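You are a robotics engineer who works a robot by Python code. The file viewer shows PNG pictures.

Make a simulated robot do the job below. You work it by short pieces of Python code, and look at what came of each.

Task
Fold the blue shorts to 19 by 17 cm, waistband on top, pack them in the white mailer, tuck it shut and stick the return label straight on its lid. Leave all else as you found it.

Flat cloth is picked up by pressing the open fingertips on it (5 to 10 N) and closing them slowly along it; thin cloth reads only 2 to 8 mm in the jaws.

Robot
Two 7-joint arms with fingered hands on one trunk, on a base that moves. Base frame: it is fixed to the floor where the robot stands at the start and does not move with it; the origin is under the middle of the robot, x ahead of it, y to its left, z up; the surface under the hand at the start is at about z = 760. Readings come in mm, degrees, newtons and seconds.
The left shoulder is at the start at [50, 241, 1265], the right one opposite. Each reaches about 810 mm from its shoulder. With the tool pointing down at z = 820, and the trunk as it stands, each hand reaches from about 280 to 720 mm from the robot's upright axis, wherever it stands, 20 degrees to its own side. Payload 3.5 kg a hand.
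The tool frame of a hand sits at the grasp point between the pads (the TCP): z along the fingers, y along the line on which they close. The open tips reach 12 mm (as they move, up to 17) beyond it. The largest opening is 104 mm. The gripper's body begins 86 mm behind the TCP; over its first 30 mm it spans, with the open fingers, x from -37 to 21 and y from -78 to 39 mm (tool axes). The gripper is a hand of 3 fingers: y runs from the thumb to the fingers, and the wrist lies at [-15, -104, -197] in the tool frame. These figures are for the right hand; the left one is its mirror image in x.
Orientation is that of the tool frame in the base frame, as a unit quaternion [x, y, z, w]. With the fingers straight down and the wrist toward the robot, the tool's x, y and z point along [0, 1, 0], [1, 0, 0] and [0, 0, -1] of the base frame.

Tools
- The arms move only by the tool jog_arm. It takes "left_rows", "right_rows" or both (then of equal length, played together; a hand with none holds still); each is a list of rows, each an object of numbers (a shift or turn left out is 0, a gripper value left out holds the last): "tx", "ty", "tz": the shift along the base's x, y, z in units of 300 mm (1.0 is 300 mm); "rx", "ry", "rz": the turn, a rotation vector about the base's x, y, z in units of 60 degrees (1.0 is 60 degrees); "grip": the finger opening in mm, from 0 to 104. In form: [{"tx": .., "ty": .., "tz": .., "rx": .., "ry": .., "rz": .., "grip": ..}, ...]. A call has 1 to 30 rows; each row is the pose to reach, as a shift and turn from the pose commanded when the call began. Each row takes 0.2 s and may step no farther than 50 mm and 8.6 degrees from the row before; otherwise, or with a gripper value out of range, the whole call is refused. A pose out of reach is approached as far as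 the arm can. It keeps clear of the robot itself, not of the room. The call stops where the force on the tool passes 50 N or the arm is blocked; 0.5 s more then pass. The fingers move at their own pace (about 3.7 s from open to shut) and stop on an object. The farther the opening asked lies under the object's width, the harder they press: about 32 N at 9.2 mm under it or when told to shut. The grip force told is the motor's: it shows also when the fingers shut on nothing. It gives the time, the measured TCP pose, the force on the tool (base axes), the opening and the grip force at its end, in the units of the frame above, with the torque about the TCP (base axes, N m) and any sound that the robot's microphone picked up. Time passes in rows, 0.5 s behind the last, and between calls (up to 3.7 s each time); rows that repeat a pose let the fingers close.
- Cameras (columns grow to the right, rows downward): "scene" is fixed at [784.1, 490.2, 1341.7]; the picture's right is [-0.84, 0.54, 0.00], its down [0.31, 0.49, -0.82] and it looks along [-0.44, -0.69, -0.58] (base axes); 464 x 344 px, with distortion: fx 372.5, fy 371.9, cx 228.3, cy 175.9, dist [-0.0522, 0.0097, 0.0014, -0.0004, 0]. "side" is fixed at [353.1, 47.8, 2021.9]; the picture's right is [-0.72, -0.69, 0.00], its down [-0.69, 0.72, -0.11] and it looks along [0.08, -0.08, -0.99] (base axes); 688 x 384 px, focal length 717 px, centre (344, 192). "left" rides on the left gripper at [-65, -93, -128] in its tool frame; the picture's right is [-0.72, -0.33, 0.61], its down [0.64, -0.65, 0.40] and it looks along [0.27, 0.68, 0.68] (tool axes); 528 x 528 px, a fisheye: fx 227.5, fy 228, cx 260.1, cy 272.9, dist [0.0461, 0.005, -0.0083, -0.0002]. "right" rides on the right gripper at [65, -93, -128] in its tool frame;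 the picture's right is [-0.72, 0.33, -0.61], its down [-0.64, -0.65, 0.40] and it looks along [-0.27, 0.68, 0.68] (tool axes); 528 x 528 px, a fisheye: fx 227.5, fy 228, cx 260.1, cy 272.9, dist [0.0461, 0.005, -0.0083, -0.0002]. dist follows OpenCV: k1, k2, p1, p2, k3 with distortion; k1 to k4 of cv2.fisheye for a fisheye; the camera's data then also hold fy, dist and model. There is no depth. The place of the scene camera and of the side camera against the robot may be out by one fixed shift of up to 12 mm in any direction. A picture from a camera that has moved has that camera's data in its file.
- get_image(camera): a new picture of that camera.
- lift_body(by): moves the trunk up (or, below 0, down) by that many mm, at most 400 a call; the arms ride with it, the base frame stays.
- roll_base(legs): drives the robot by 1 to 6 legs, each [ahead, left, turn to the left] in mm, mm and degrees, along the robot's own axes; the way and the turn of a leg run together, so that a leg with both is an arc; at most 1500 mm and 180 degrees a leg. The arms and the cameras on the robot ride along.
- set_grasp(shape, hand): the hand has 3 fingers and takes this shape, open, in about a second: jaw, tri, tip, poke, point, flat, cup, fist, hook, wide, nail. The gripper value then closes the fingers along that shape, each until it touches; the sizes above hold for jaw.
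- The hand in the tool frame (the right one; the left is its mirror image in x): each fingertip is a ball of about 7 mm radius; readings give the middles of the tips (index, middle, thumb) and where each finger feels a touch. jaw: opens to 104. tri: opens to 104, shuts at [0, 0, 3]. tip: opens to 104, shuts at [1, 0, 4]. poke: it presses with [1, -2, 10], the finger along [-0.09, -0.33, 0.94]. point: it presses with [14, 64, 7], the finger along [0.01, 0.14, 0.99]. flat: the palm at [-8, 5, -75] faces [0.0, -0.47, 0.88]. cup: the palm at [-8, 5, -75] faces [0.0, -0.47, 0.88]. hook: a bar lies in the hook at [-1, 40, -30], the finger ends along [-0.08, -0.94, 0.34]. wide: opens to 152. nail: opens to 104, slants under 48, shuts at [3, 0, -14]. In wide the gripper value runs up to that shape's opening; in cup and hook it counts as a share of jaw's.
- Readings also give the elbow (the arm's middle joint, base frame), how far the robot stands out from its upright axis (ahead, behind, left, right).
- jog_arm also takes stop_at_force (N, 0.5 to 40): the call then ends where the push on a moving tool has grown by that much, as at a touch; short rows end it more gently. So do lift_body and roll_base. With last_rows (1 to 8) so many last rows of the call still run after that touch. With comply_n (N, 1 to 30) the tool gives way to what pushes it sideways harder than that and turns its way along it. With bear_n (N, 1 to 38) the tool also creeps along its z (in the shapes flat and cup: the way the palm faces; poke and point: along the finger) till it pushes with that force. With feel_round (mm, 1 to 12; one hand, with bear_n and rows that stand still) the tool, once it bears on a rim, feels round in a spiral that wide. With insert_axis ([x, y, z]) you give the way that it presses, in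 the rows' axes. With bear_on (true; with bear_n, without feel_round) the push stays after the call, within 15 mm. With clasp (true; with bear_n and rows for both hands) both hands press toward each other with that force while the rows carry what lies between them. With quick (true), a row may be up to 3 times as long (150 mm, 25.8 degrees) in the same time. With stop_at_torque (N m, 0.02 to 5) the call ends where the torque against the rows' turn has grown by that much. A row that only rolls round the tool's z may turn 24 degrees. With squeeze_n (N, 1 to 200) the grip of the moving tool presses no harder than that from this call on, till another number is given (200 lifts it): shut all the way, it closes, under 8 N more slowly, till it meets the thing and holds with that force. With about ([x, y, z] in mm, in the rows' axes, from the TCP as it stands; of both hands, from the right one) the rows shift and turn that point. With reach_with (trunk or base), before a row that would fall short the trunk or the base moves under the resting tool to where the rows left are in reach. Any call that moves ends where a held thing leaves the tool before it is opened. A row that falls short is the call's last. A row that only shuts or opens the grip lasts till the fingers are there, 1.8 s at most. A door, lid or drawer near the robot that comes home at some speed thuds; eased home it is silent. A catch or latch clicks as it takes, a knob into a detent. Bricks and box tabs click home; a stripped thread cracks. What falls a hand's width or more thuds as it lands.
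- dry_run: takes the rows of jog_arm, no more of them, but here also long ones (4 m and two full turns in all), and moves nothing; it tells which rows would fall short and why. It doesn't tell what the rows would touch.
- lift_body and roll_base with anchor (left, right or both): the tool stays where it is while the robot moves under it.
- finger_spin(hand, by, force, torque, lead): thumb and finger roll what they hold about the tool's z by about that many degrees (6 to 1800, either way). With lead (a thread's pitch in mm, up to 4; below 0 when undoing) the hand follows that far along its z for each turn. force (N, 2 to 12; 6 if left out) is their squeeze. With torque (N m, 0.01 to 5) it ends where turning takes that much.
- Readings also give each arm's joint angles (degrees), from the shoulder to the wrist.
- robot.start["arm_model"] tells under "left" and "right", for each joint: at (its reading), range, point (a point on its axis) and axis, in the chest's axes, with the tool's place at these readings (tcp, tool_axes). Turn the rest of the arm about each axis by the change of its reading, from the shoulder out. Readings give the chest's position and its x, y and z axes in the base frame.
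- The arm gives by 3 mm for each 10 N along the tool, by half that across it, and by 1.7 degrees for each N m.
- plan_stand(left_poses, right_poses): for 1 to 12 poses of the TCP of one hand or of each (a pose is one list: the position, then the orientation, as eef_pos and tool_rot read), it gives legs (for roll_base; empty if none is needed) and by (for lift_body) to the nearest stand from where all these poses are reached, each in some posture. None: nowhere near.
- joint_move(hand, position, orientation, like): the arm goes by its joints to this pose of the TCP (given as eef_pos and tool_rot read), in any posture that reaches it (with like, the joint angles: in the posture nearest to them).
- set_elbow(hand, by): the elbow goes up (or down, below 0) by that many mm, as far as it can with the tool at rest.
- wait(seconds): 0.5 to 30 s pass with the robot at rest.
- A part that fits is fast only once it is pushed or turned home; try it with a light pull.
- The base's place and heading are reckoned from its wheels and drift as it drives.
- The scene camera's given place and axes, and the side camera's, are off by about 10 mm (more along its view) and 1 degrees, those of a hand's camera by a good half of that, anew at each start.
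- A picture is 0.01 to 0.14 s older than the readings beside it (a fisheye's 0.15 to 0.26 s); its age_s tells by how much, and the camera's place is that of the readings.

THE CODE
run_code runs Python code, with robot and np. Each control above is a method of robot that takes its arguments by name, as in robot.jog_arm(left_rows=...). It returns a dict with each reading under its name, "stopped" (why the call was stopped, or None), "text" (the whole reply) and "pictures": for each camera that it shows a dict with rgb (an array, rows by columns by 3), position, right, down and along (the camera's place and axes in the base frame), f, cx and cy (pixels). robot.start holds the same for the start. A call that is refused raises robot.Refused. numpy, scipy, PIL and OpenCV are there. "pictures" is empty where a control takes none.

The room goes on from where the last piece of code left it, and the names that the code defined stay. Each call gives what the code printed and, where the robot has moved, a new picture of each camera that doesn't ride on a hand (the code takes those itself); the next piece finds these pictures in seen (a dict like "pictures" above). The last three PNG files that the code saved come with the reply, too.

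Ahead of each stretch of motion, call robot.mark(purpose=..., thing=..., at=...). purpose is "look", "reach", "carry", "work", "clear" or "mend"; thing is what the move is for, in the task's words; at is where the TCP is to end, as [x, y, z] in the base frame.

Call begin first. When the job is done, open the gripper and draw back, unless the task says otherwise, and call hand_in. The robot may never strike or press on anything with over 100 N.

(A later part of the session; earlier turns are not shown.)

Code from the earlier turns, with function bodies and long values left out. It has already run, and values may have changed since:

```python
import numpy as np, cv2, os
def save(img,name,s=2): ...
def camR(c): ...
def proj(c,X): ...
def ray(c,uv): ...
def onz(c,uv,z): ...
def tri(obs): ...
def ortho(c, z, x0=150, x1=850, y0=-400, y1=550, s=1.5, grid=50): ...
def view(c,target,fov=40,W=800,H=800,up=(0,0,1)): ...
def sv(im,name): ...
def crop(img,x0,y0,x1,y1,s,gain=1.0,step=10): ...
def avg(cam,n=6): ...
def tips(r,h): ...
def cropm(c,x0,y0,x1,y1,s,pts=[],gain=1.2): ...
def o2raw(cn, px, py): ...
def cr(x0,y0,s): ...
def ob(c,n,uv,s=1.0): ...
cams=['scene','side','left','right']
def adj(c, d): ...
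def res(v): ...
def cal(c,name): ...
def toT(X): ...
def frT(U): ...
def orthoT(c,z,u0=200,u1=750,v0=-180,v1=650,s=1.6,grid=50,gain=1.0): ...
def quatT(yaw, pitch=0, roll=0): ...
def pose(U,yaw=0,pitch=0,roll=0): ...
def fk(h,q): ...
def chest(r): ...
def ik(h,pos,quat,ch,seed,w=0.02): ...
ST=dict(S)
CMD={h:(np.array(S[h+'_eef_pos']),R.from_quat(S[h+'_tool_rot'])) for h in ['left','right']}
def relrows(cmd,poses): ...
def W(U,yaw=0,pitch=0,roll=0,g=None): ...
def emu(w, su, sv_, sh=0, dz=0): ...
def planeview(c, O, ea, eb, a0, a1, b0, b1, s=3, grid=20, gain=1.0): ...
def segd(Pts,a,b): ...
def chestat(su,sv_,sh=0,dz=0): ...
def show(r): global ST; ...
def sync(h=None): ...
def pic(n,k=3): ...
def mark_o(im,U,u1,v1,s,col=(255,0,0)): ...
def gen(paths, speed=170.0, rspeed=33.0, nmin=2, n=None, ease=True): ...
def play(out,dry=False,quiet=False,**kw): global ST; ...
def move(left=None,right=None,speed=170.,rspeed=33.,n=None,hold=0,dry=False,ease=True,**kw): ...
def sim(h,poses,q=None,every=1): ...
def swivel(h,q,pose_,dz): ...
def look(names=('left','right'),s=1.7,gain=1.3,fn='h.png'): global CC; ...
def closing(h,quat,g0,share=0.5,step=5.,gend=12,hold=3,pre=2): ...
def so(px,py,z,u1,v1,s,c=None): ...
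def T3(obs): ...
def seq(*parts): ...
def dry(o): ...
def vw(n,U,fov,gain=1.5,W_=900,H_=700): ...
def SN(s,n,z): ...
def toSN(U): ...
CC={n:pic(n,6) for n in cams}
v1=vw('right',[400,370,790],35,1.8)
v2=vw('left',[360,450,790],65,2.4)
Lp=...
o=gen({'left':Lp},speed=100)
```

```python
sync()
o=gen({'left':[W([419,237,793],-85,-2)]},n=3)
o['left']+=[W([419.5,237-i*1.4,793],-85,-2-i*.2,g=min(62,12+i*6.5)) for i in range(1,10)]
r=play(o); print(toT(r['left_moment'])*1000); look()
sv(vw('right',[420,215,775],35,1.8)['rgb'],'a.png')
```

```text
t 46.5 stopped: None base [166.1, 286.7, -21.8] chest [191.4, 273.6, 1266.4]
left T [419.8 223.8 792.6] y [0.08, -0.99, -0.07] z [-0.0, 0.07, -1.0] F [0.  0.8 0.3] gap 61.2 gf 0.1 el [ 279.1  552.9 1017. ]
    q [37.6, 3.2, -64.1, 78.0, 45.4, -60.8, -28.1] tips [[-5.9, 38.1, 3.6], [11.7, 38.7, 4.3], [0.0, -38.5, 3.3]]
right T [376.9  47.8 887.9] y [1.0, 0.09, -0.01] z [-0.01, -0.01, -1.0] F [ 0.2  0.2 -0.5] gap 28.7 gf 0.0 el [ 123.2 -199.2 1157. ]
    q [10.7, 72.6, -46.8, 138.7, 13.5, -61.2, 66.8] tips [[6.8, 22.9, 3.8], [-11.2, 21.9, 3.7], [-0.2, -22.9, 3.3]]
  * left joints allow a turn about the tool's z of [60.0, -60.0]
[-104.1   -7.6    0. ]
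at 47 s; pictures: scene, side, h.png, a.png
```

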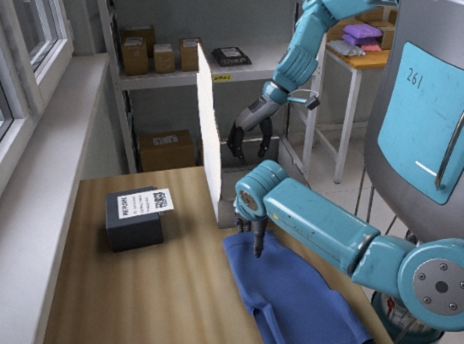

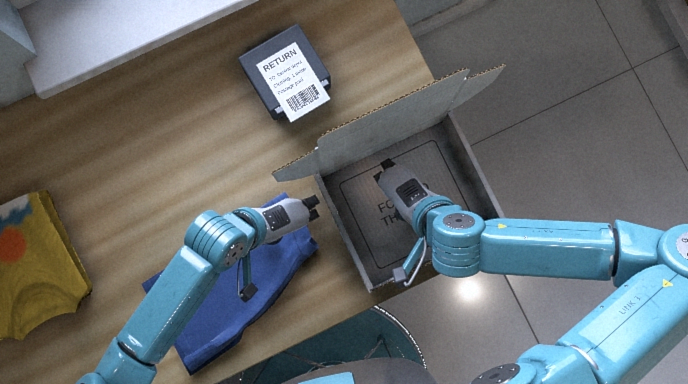

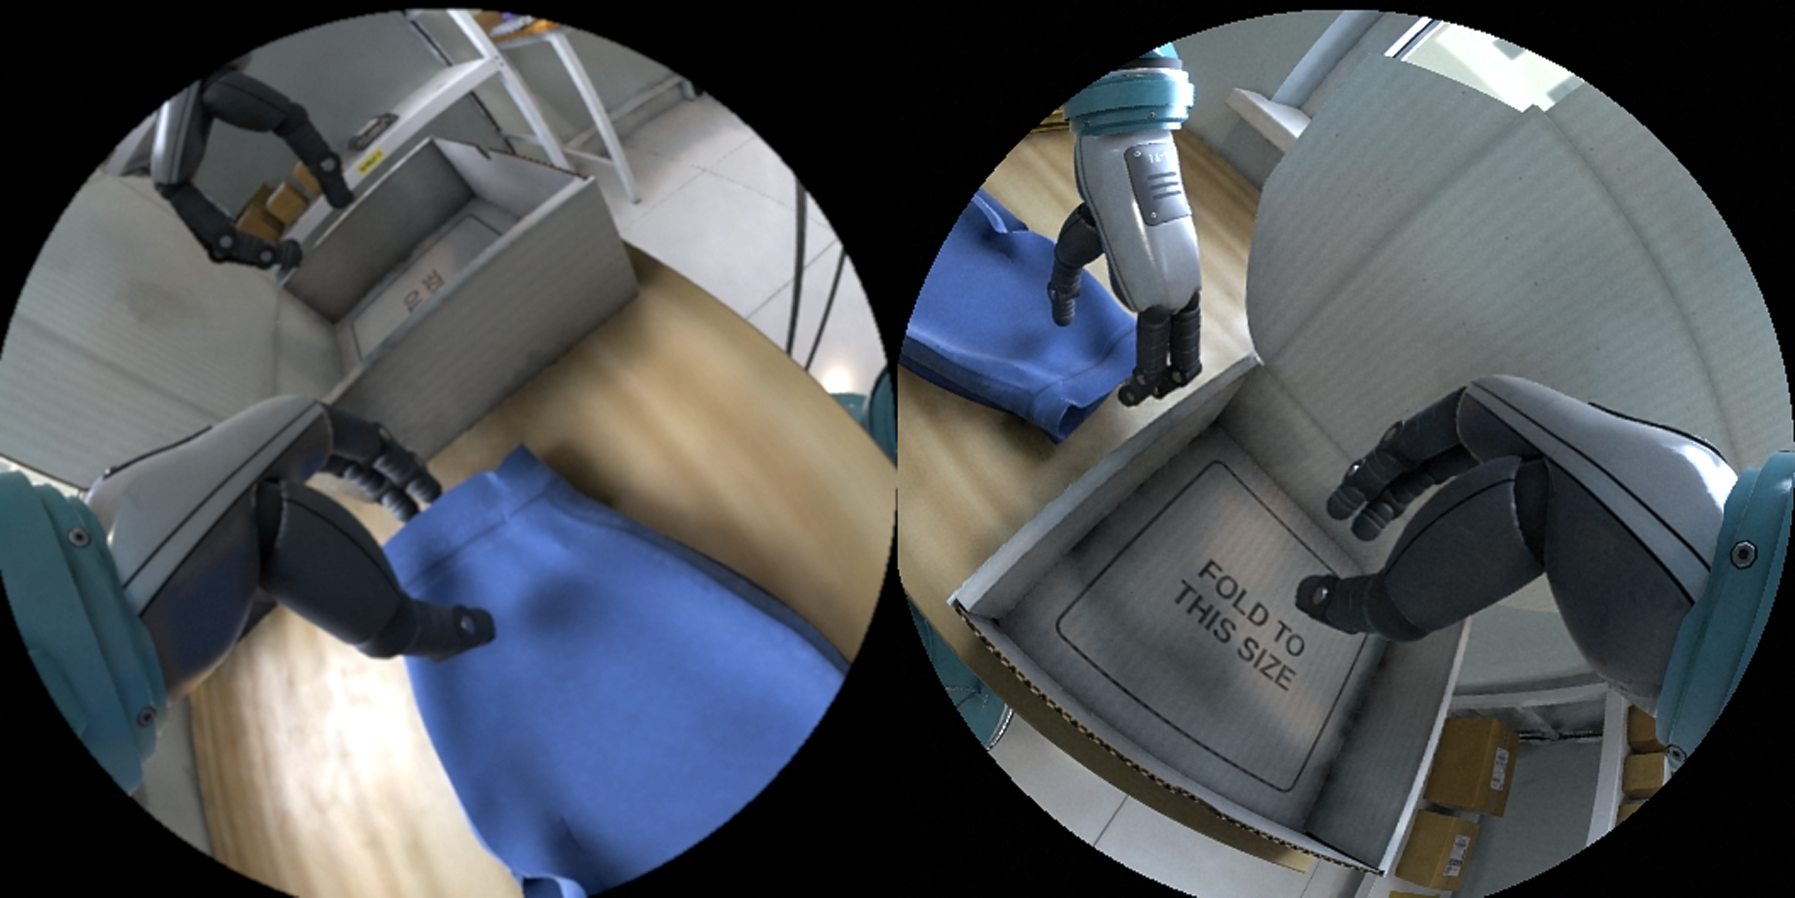

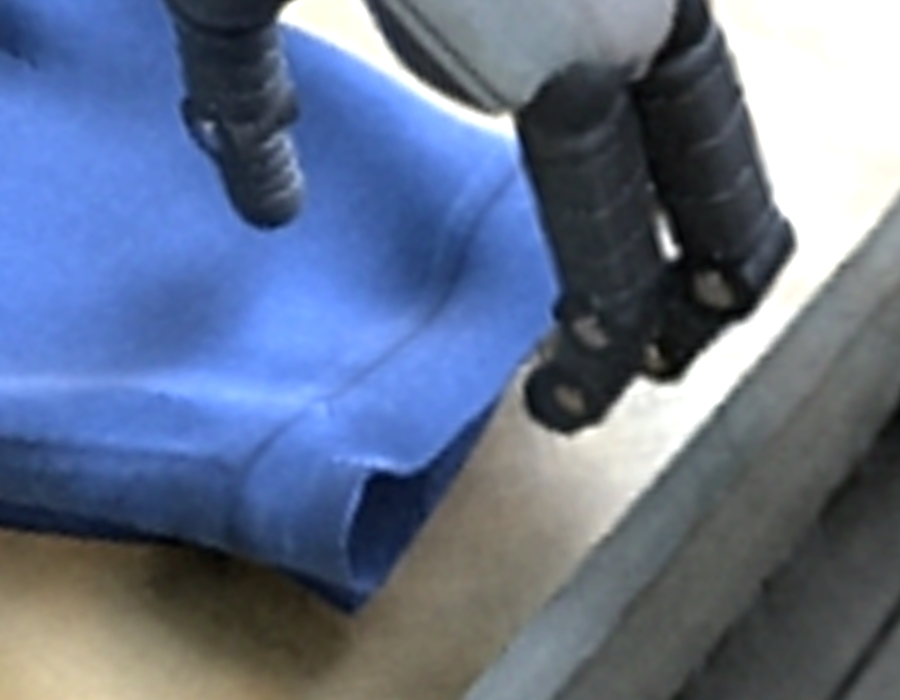

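```python
sync(); F0=np.array(ST['left_force']); M0=np.array(ST['left_moment'])
o=gen({'left':[W([420,222.5,778],-85,-3)]},n=2)
o['left']+=[o['left'][-1]]*4
r=play(o,bear_n=8)
def cop(r,h,F0,M0):
    F=toT(np.array(r[h+'_force'])-F0); M=toT(np.array(r[h+'_moment'])-M0)*1000
    print('F',F,'M',M,'cop du,dv',round(-M[1]/F[2],1),round((M[0]-11*F[1])/F[2],1))
cop(r,'left',F0,M0)
look()
sv(vw('right',[420,215,775],35,1.8)['rgb'],'a.png')
```

```text
t 48.1 stopped: None base [166.1, 286.7, -21.8] chest [191.1, 274.0, 1266.4]
left T [420.2 222.2 773.6] y [0.08, -1.0, -0.04] z [-0.0, 0.04, -1.0] F [-0.2  2.5  8.4] gap 61.8 gf 0.1 el [ 274.2  548.9 1014. ]
    q [36.5, 2.6, -64.1, 73.9, 46.4, -56.8, -31.4] tips [[-5.9, 38.1, 3.6], [10.7, 36.9, 4.1], [-0.2, -39.8, 2.5]]
right T [376.6  48.  888. ] y [1.0, 0.09, -0.01] z [-0.01, -0.01, -1.0] F [-0.2  0.3 -0.2] gap 28.7 gf 0.0 el [ 123.2 -199.2 1157. ]
    q [10.7, 72.6, -46.8, 138.7, 13.5, -61.2, 66.8] tips [[6.8, 22.9, 3.8], [-11.2, 21.9, 3.7], [-0.2, -22.9, 3.3]]
  * left_mean force [0.39, 2.35, 8.45]
  * left_touch [[-10.6, 39.7, 11.5], [8.8, 37.5, 12.3], None]
  * right_mean force [-0.03, 0.38, -0.28]
  * left joints allow a turn about the tool's z of [50.0, -50.0]
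  synced left 4.4
F [-0.2  1.7  8.1] M [-195.3  -21.1    0. ] cop du,dv 2.6 -26.5
at 48 s; pictures: scene, side, h.png, a.png
```

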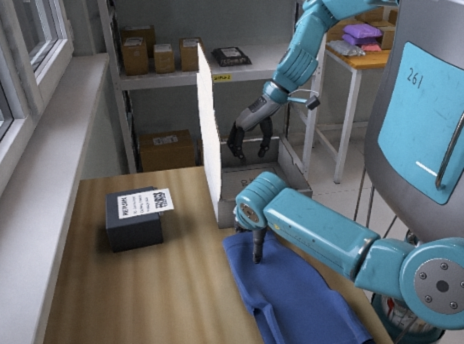

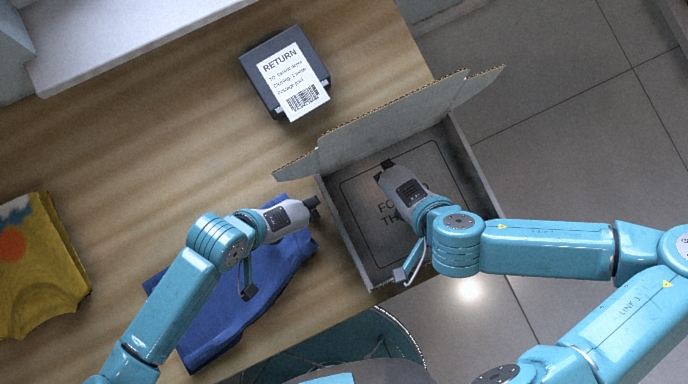

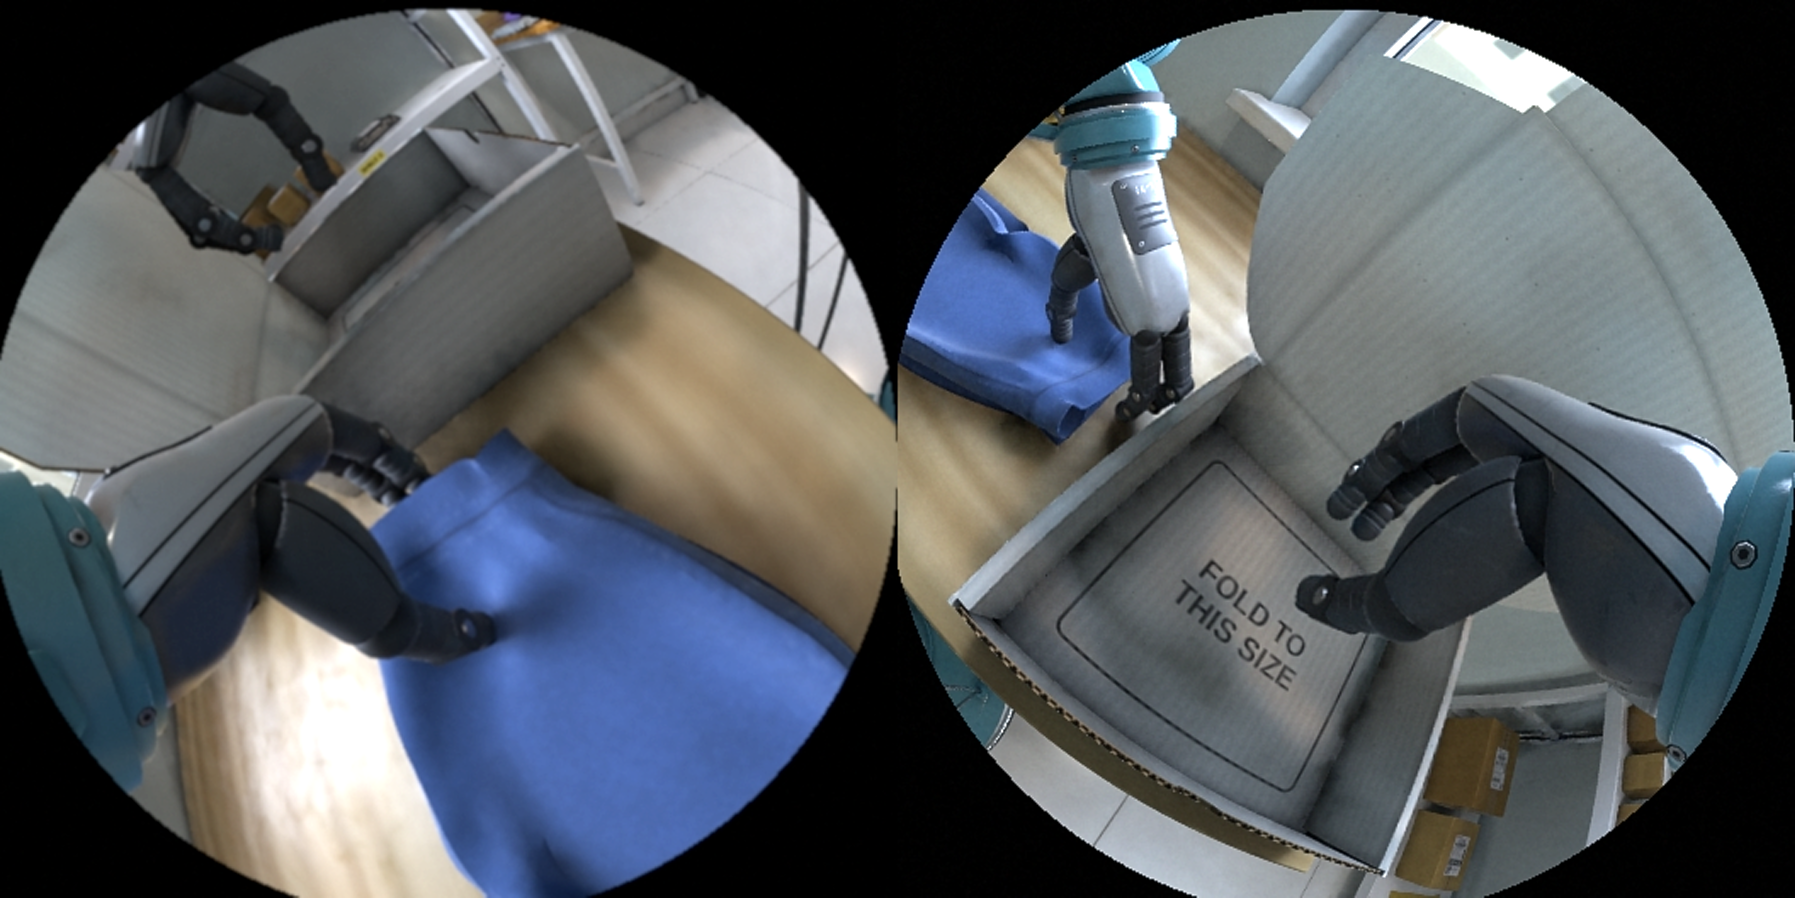

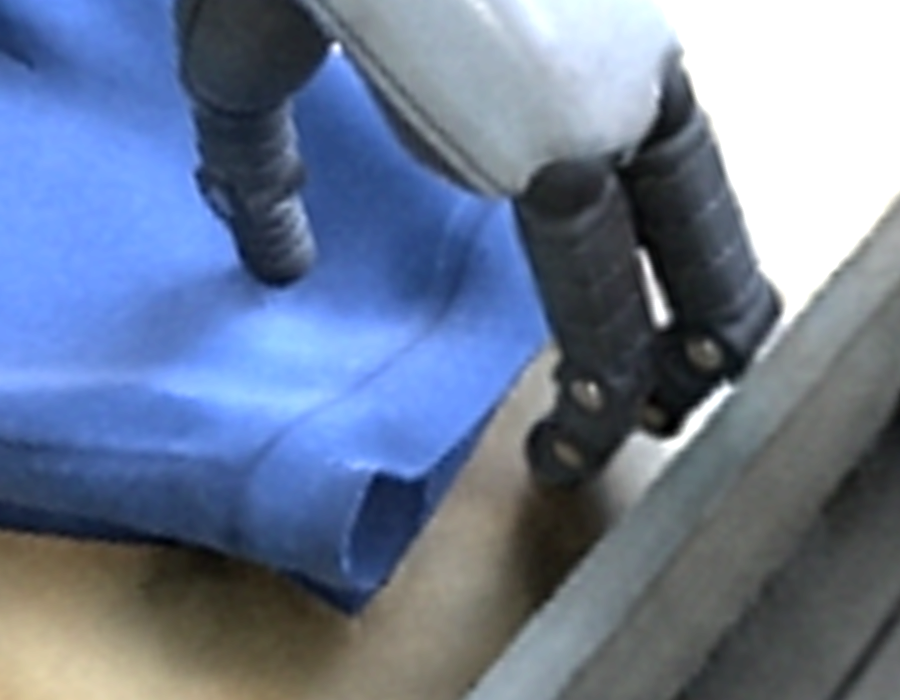

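```python
p0=toT(CMD['left'][0]); yd=np.array([np.cos(np.radians(-85)),np.sin(np.radians(-85)),0])
gs=[62,58,54,50,46,42,38,34,30,26]
o={'left':[W(p0-yd*(62-g)*.5,-85,-2.2-(62-g)/36*1.5,g=g) for g in gs]}
r=play(o,bear_n=8); cop(r,'left',F0,M0)
look()
sv(vw('right',[420,215,775],35,1.8)['rgb'],'a.png')
```

```text
t 50.7 stopped: None base [166.1, 286.7, -21.8] chest [191.1, 273.9, 1266.5]
left T [418.2 239.3 771.6] y [0.09, -0.99, -0.07] z [-0.01, 0.07, -1.0] F [-0.5 -0.7  7.1] gap 19.3 gf 5.2 el [ 272.4  562.2 1012. ]
    q [35.9, 5.1, -64.0, 76.6, 46.2, -58.1, -30.6] tips [[-4.8, 13.1, 1.5], [11.5, 15.9, 1.7], [-1.2, -6.5, -0.6]]
right T [376.7  47.9 888.1] y [1.0, 0.09, -0.01] z [-0.01, -0.01, -1.0] F [-0.   0.3 -0.2] gap 28.7 gf 0.0 el [ 123.2 -199.2 1157. ]
    q [10.7, 72.7, -46.8, 138.7, 13.5, -61.2, 66.8] tips [[6.8, 22.9, 3.8], [-11.2, 21.9, 3.7], [-0.2, -22.9, 3.3]]
  * left_touch [[-9.2, 12.7, 10.6], None, None]
  * left joints allow a turn about the tool's z of [60.0, -60.0]
  synced left 2.2
F [-0.5 -1.5  6.8] M [133.5 -13.2  20. ] cop du,dv 1.9 22.0
at 51 s; pictures: scene, side, h.png, a.png
```

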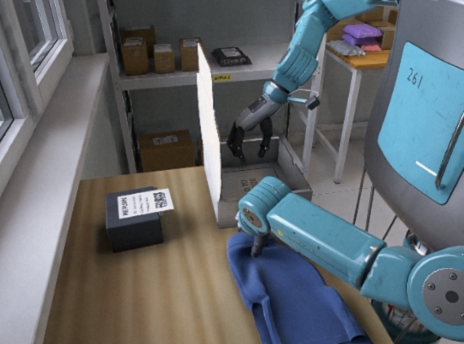

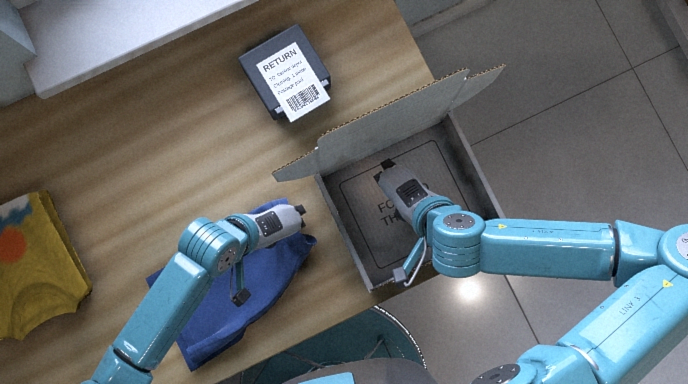

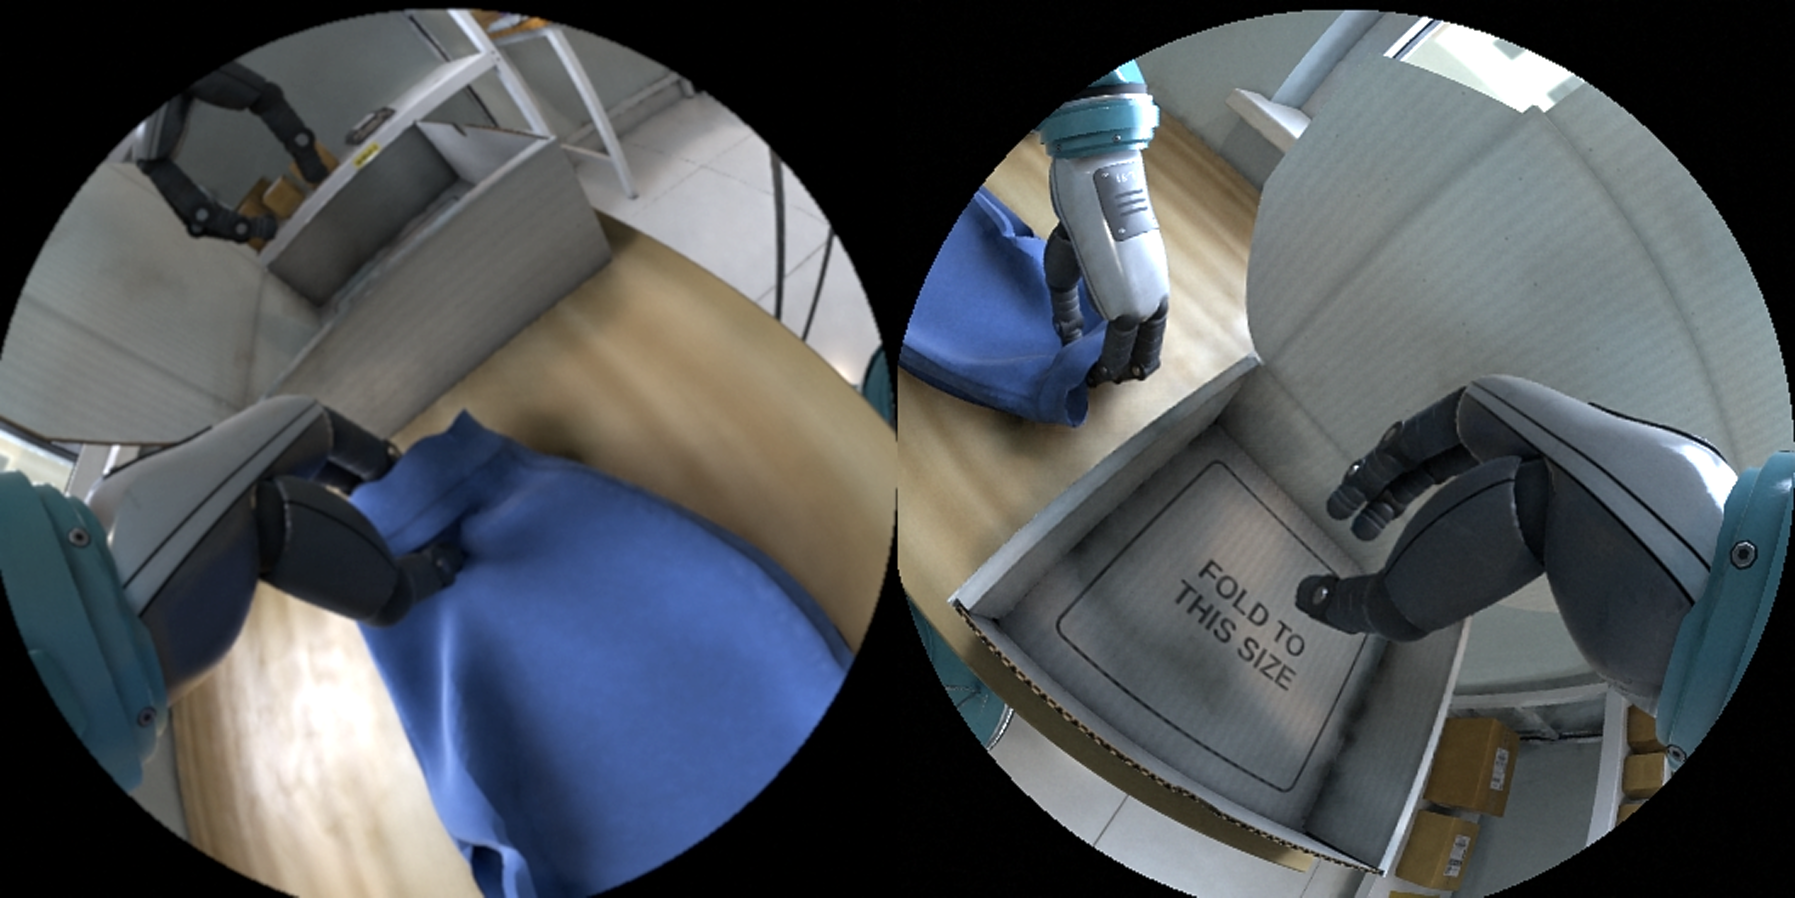

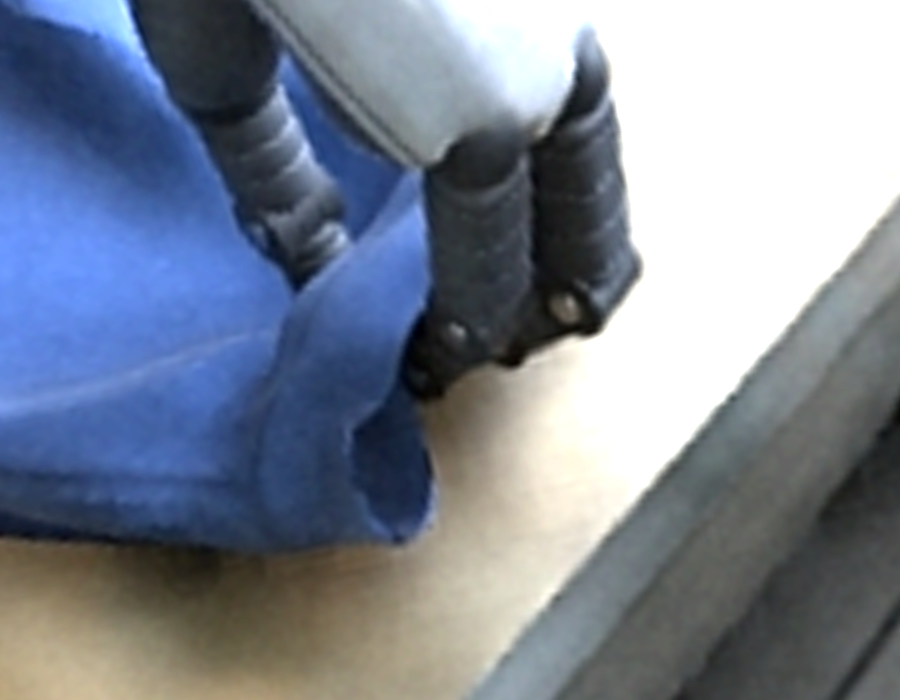

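```python
p0=toT(CMD['left'][0])
o={'left':[W(p0-yd*d,-85,-3.7,g=g) for d,g in [(2,16),(4,0),(5,0),(5,0)]]}
r=play(o,bear_n=7)
robot.mark(purpose='work',thing='blue shorts',at=list(map(float,frT(SN(450,437,802)))))
sn=toSN(toT(CMD['left'][0])); print(sn)
o=gen({'left':[W(SN(sn[0]+6,437,805),-85,-3),W(SN(sn[0]+28,437,845),-85,0)]},speed=80)
r=play(o); look()
sv(vw('right',[420,235,800],45,1.8)['rgb'],'a.png')
```

```text
t 52.5 stopped: None base [166.1, 286.7, -21.8] chest [191.0, 273.7, 1266.4]
left T [417.8 244.1 772.6] y [0.09, -0.99, -0.06] z [-0.01, 0.06, -1.0] F [-1.2 -1.1  7.6] gap 9.2 gf 32.0 el [ 271.5  567.2 1012. ]
    q [35.7, 6.0, -63.8, 77.8, 46.5, -58.4, -30.6] tips [[-4.4, 11.9, 3.2], [10.8, 11.1, 1.8], [-1.2, -5.4, 0.2]]
right T [376.8  47.7 888. ] y [1.0, 0.09, -0.01] z [-0.01, -0.01, -1.0] F [-0.1  0.2  0. ] gap 28.7 gf 0.0 el [ 123.2 -199.2 1157. ]
    q [10.7, 72.7, -46.8, 138.7, 13.5, -61.2, 66.8] tips [[6.8, 22.9, 3.8], [-11.2, 21.9, 3.7], [-0.2, -22.9, 3.3]]
  * left_touch [[-9.8, 12.6, 12.2], None, None]
  * left joints allow a turn about the tool's z of [60.0, -60.0]
  synced left 1.0
[206.8 437.5 772.6]
t 54.1 stopped: None base [166.1, 286.7, -21.8] chest [191.4, 273.4, 1266.4]
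left T [414.5 274.2 842.1] y [0.09, -1.0, -0.01] z [0.0, 0.01, -1.0] F [0.3 0.1 0.2] gap 6.3 gf 32.0 el [ 272.6  614.7 1018. ]
    q [36.1, 15.0, -59.9, 96.6, 49.5, -65.9, -25.5] tips [[-6.7, 12.4, 4.1], [11.4, 9.5, 2.5], [-1.4, -3.8, 1.4]]
right T [377.   47.6 887.9] y [1.0, 0.09, -0.01] z [-0.01, -0.01, -1.0] F [ 0.   0.  -0.3] gap 28.7 gf 0.0 el [ 123.2 -199.2 1157. ]
    q [10.7, 72.7, -46.7, 138.7, 13.5, -61.2, 66.8] tips [[6.8, 22.9, 3.8], [-11.2, 21.9, 3.7], [-0.2, -22.9, 3.3]]
  * left joints allow a turn about the tool's z of [120.0, -80.0]
at 54 s; pictures: scene, side, h.png, a.png
```

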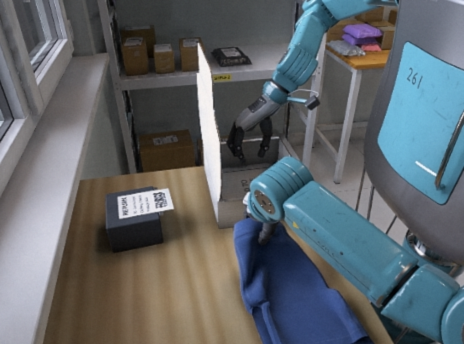

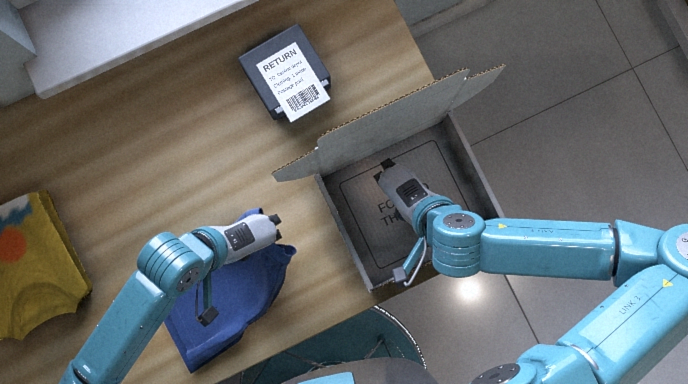

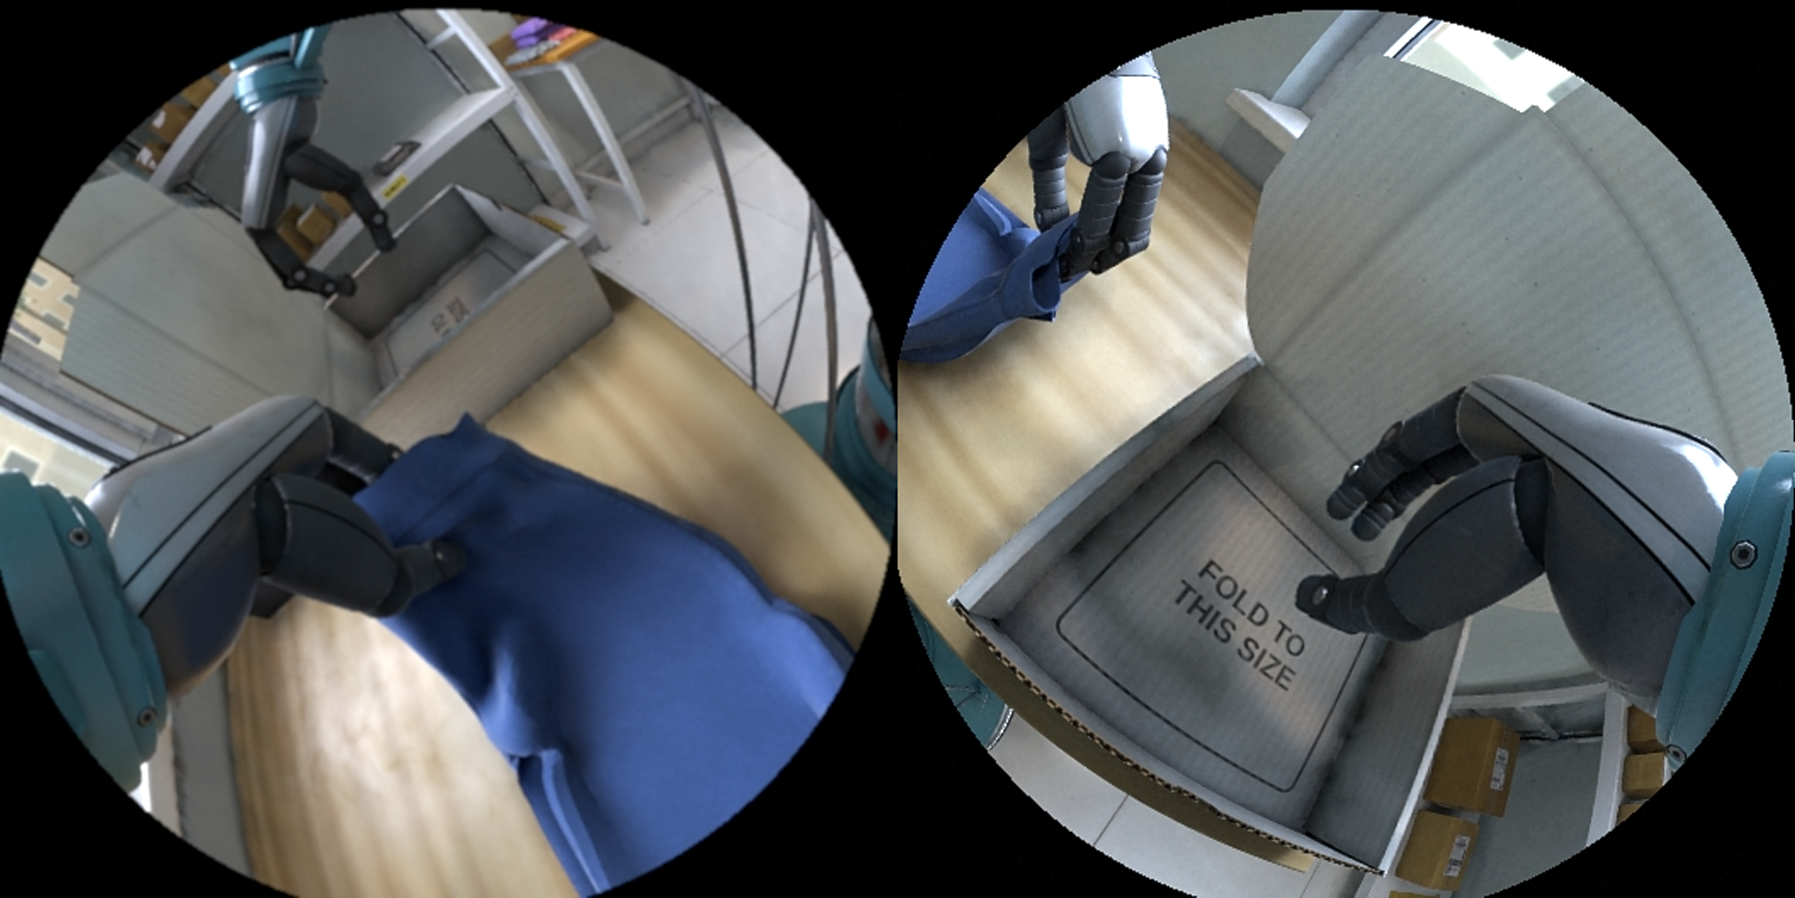

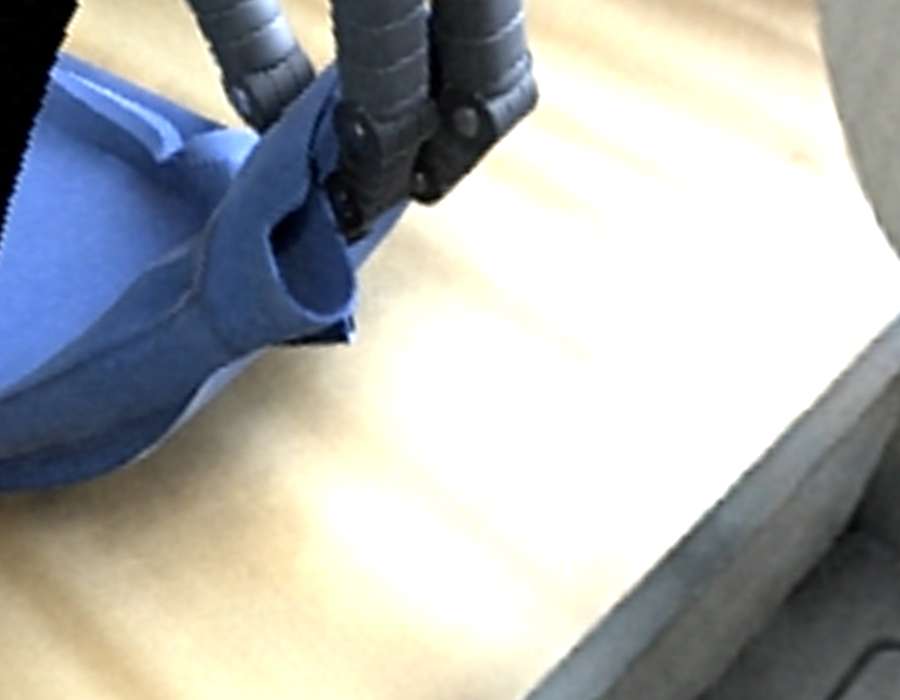

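```python
sync()
Lp=[W(SN(280,437,878),-85,7),W(SN(335,437,890),-85,16),W(SN(382,436,874),-85,24),W(SN(422,436,842),-85,32),W(SN(447,436,806),-85,38)]
o=gen({'left':Lp},speed=90)
if dry(o):
    r=play(o); look()
    sv(orthoT(CC['side'],775,220,560,240,640,2.6,gain=1.4),'a.png')
```

```text
t 57.6 stopped: None base [166.1, 286.7, -21.8] chest [191.4, 273.6, 1266.4]
left T [395.8 483.2 805.5] y [0.07, -0.79, 0.62] z [0.05, -0.61, -0.79] F [ 1.3 -1.2  0.6] gap 5.4 gf 32.0 el [ 148.3  738.5 1021. ]
    q [8.3, 38.0, -27.3, 79.1, 121.0, -65.7, -107.5] tips [[-5.6, 13.7, 4.9], [9.4, 11.4, 2.4], [-2.5, -2.7, 0.2]]
right T [376.9  47.8 888. ] y [1.0, 0.09, -0.01] z [-0.01, -0.01, -1.0] F [ 0.1  0.  -0.5] gap 28.7 gf 0.0 el [ 123.2 -199.2 1157. ]
    q [10.7, 72.6, -46.7, 138.7, 13.5, -61.2, 66.8] tips [[6.8, 22.9, 3.8], [-11.2, 21.9, 3.7], [-0.2, -22.9, 3.3]]
  * left joints allow a turn about the tool's z of [110.0, -60.0]
at 58 s; pictures: scene, side, h.png, a.png
```

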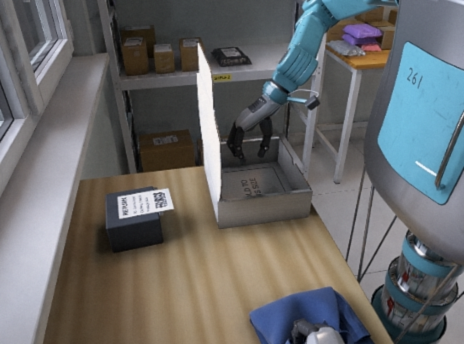

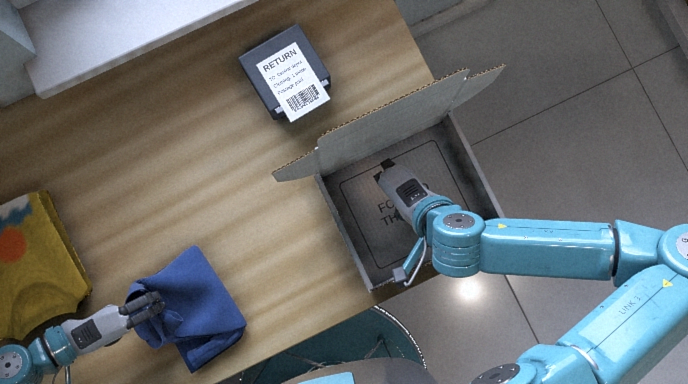

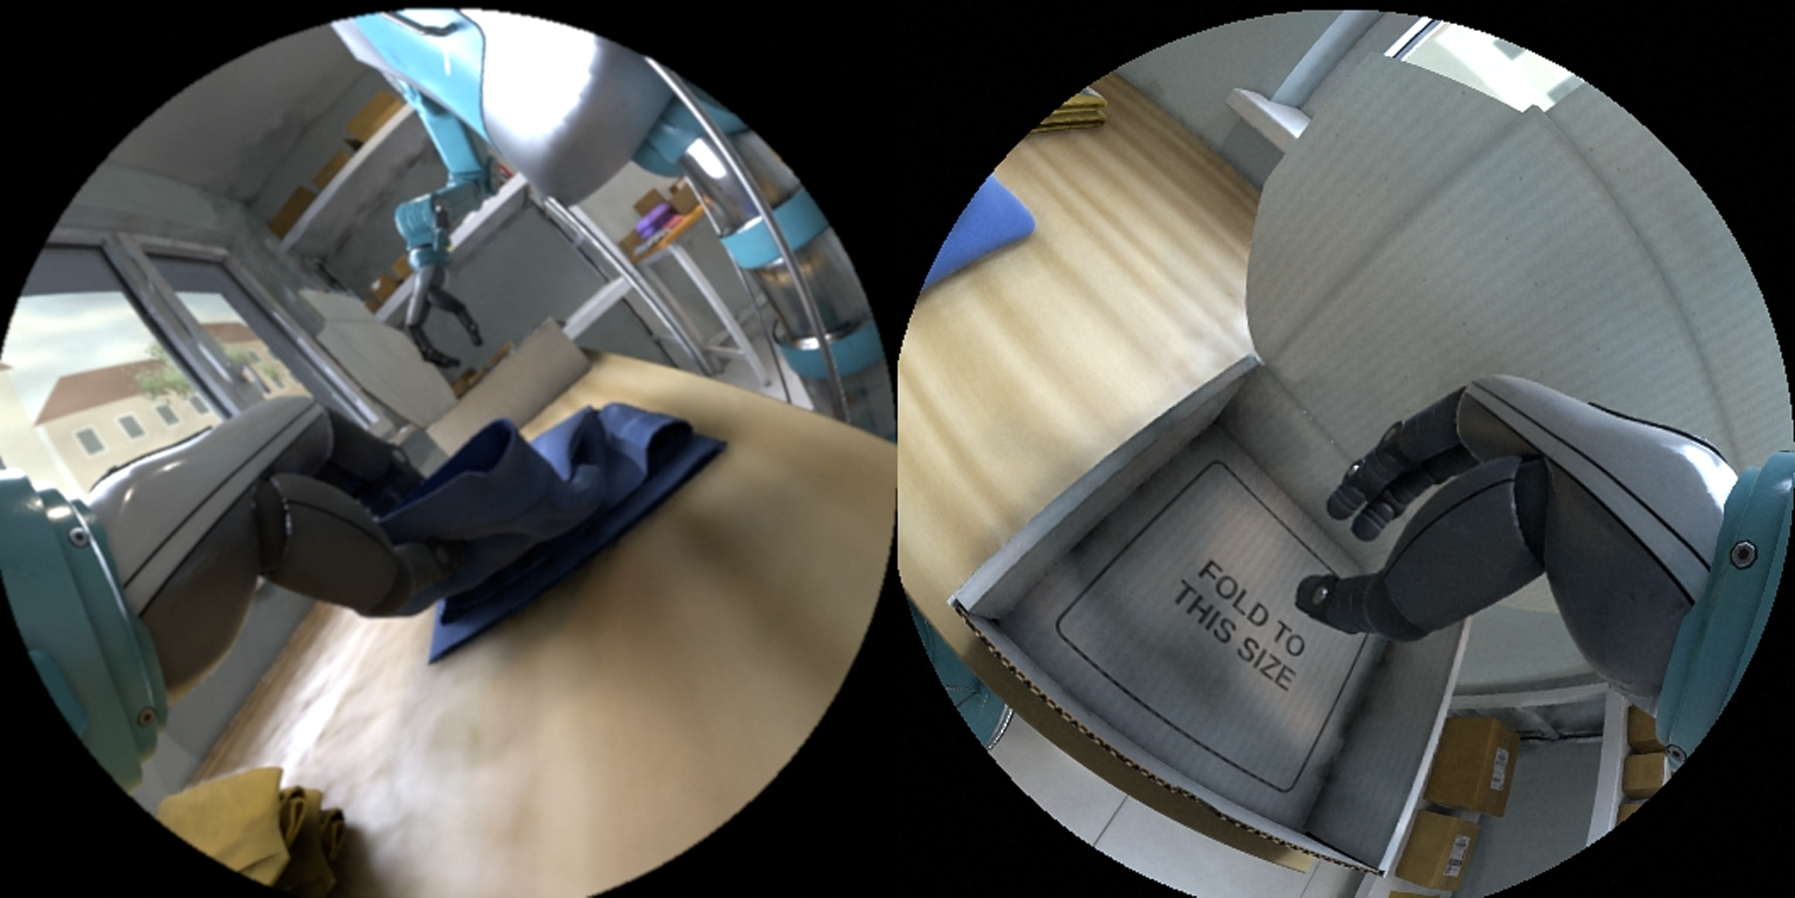

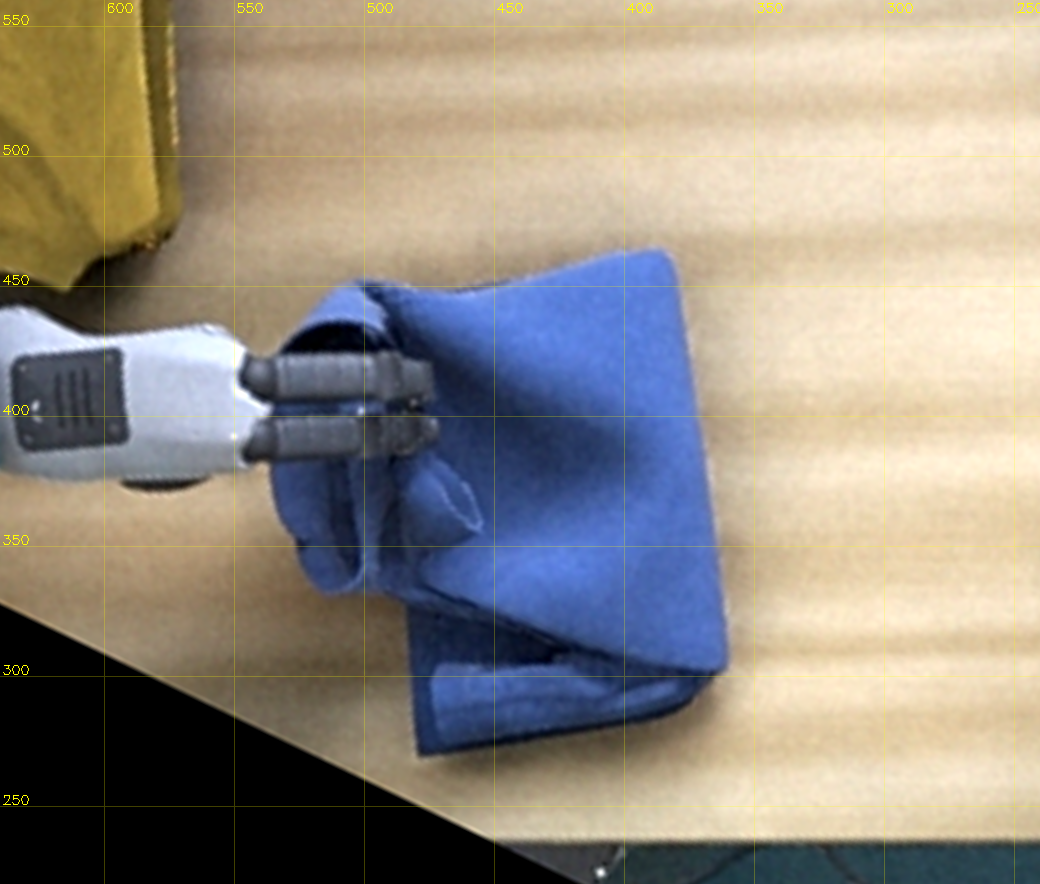

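```python
sync()
rows=[(448,806,38,14),(449,806,38,22),(452,805,38,30),(458,803,38,32),(468,801,37,32),(480,799,36,32),(494,797,35,32),(508,797,33,32),(522,800,31,32),(534,810,28,32),(540,830,24,32),(540,852,19,32),(536,866,14,32)]
o={'left':[W(SN(s,436,z),-85,p,g=g) for s,z,p,g in rows]}
robot.mark(purpose='clear',thing='blue shorts',at=list(map(float,o['left'][-1][0])))
if dry(o):
    r=play(o); look()
    sv(orthoT(CC['side'],775,220,560,240,640,2.6,gain=1.4),'a.png')
    sv(vw('left',[370,450,775],70,2.0)['rgb'],'b.png')
```

```text
t 60.8 stopped: None base [166.1, 286.7, -21.8] chest [191.5, 273.7, 1266.2]
left T [387.8 572.1 866.3] y [0.08, -0.97, 0.24] z [0.03, -0.24, -0.97] F [ 0.3 -0.2 -0.2] gap 30.8 gf 0.0 el [ 140.5  823.3 1112. ]
    q [7.1, 62.0, -27.0, 104.9, 107.7, -56.4, -80.0] tips [[-5.6, 23.4, 3.8], [11.4, 22.8, 3.4], [0.3, -25.3, 2.8]]
right T [377.   47.9 887.9] y [1.0, 0.09, -0.01] z [-0.01, -0.01, -1.0] F [ 0.3  0.1 -0.7] gap 28.7 gf 0.0 el [ 123.2 -199.2 1157. ]
    q [10.7, 72.7, -46.7, 138.7, 13.6, -61.2, 66.8] tips [[6.8, 22.9, 3.8], [-11.2, 21.9, 3.7], [-0.2, -22.9, 3.3]]
  * left joints allow a turn about the tool's z of [150.0, -30.0]
at 61 s; pictures: scene, side, h.png, a.png, b.png
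```

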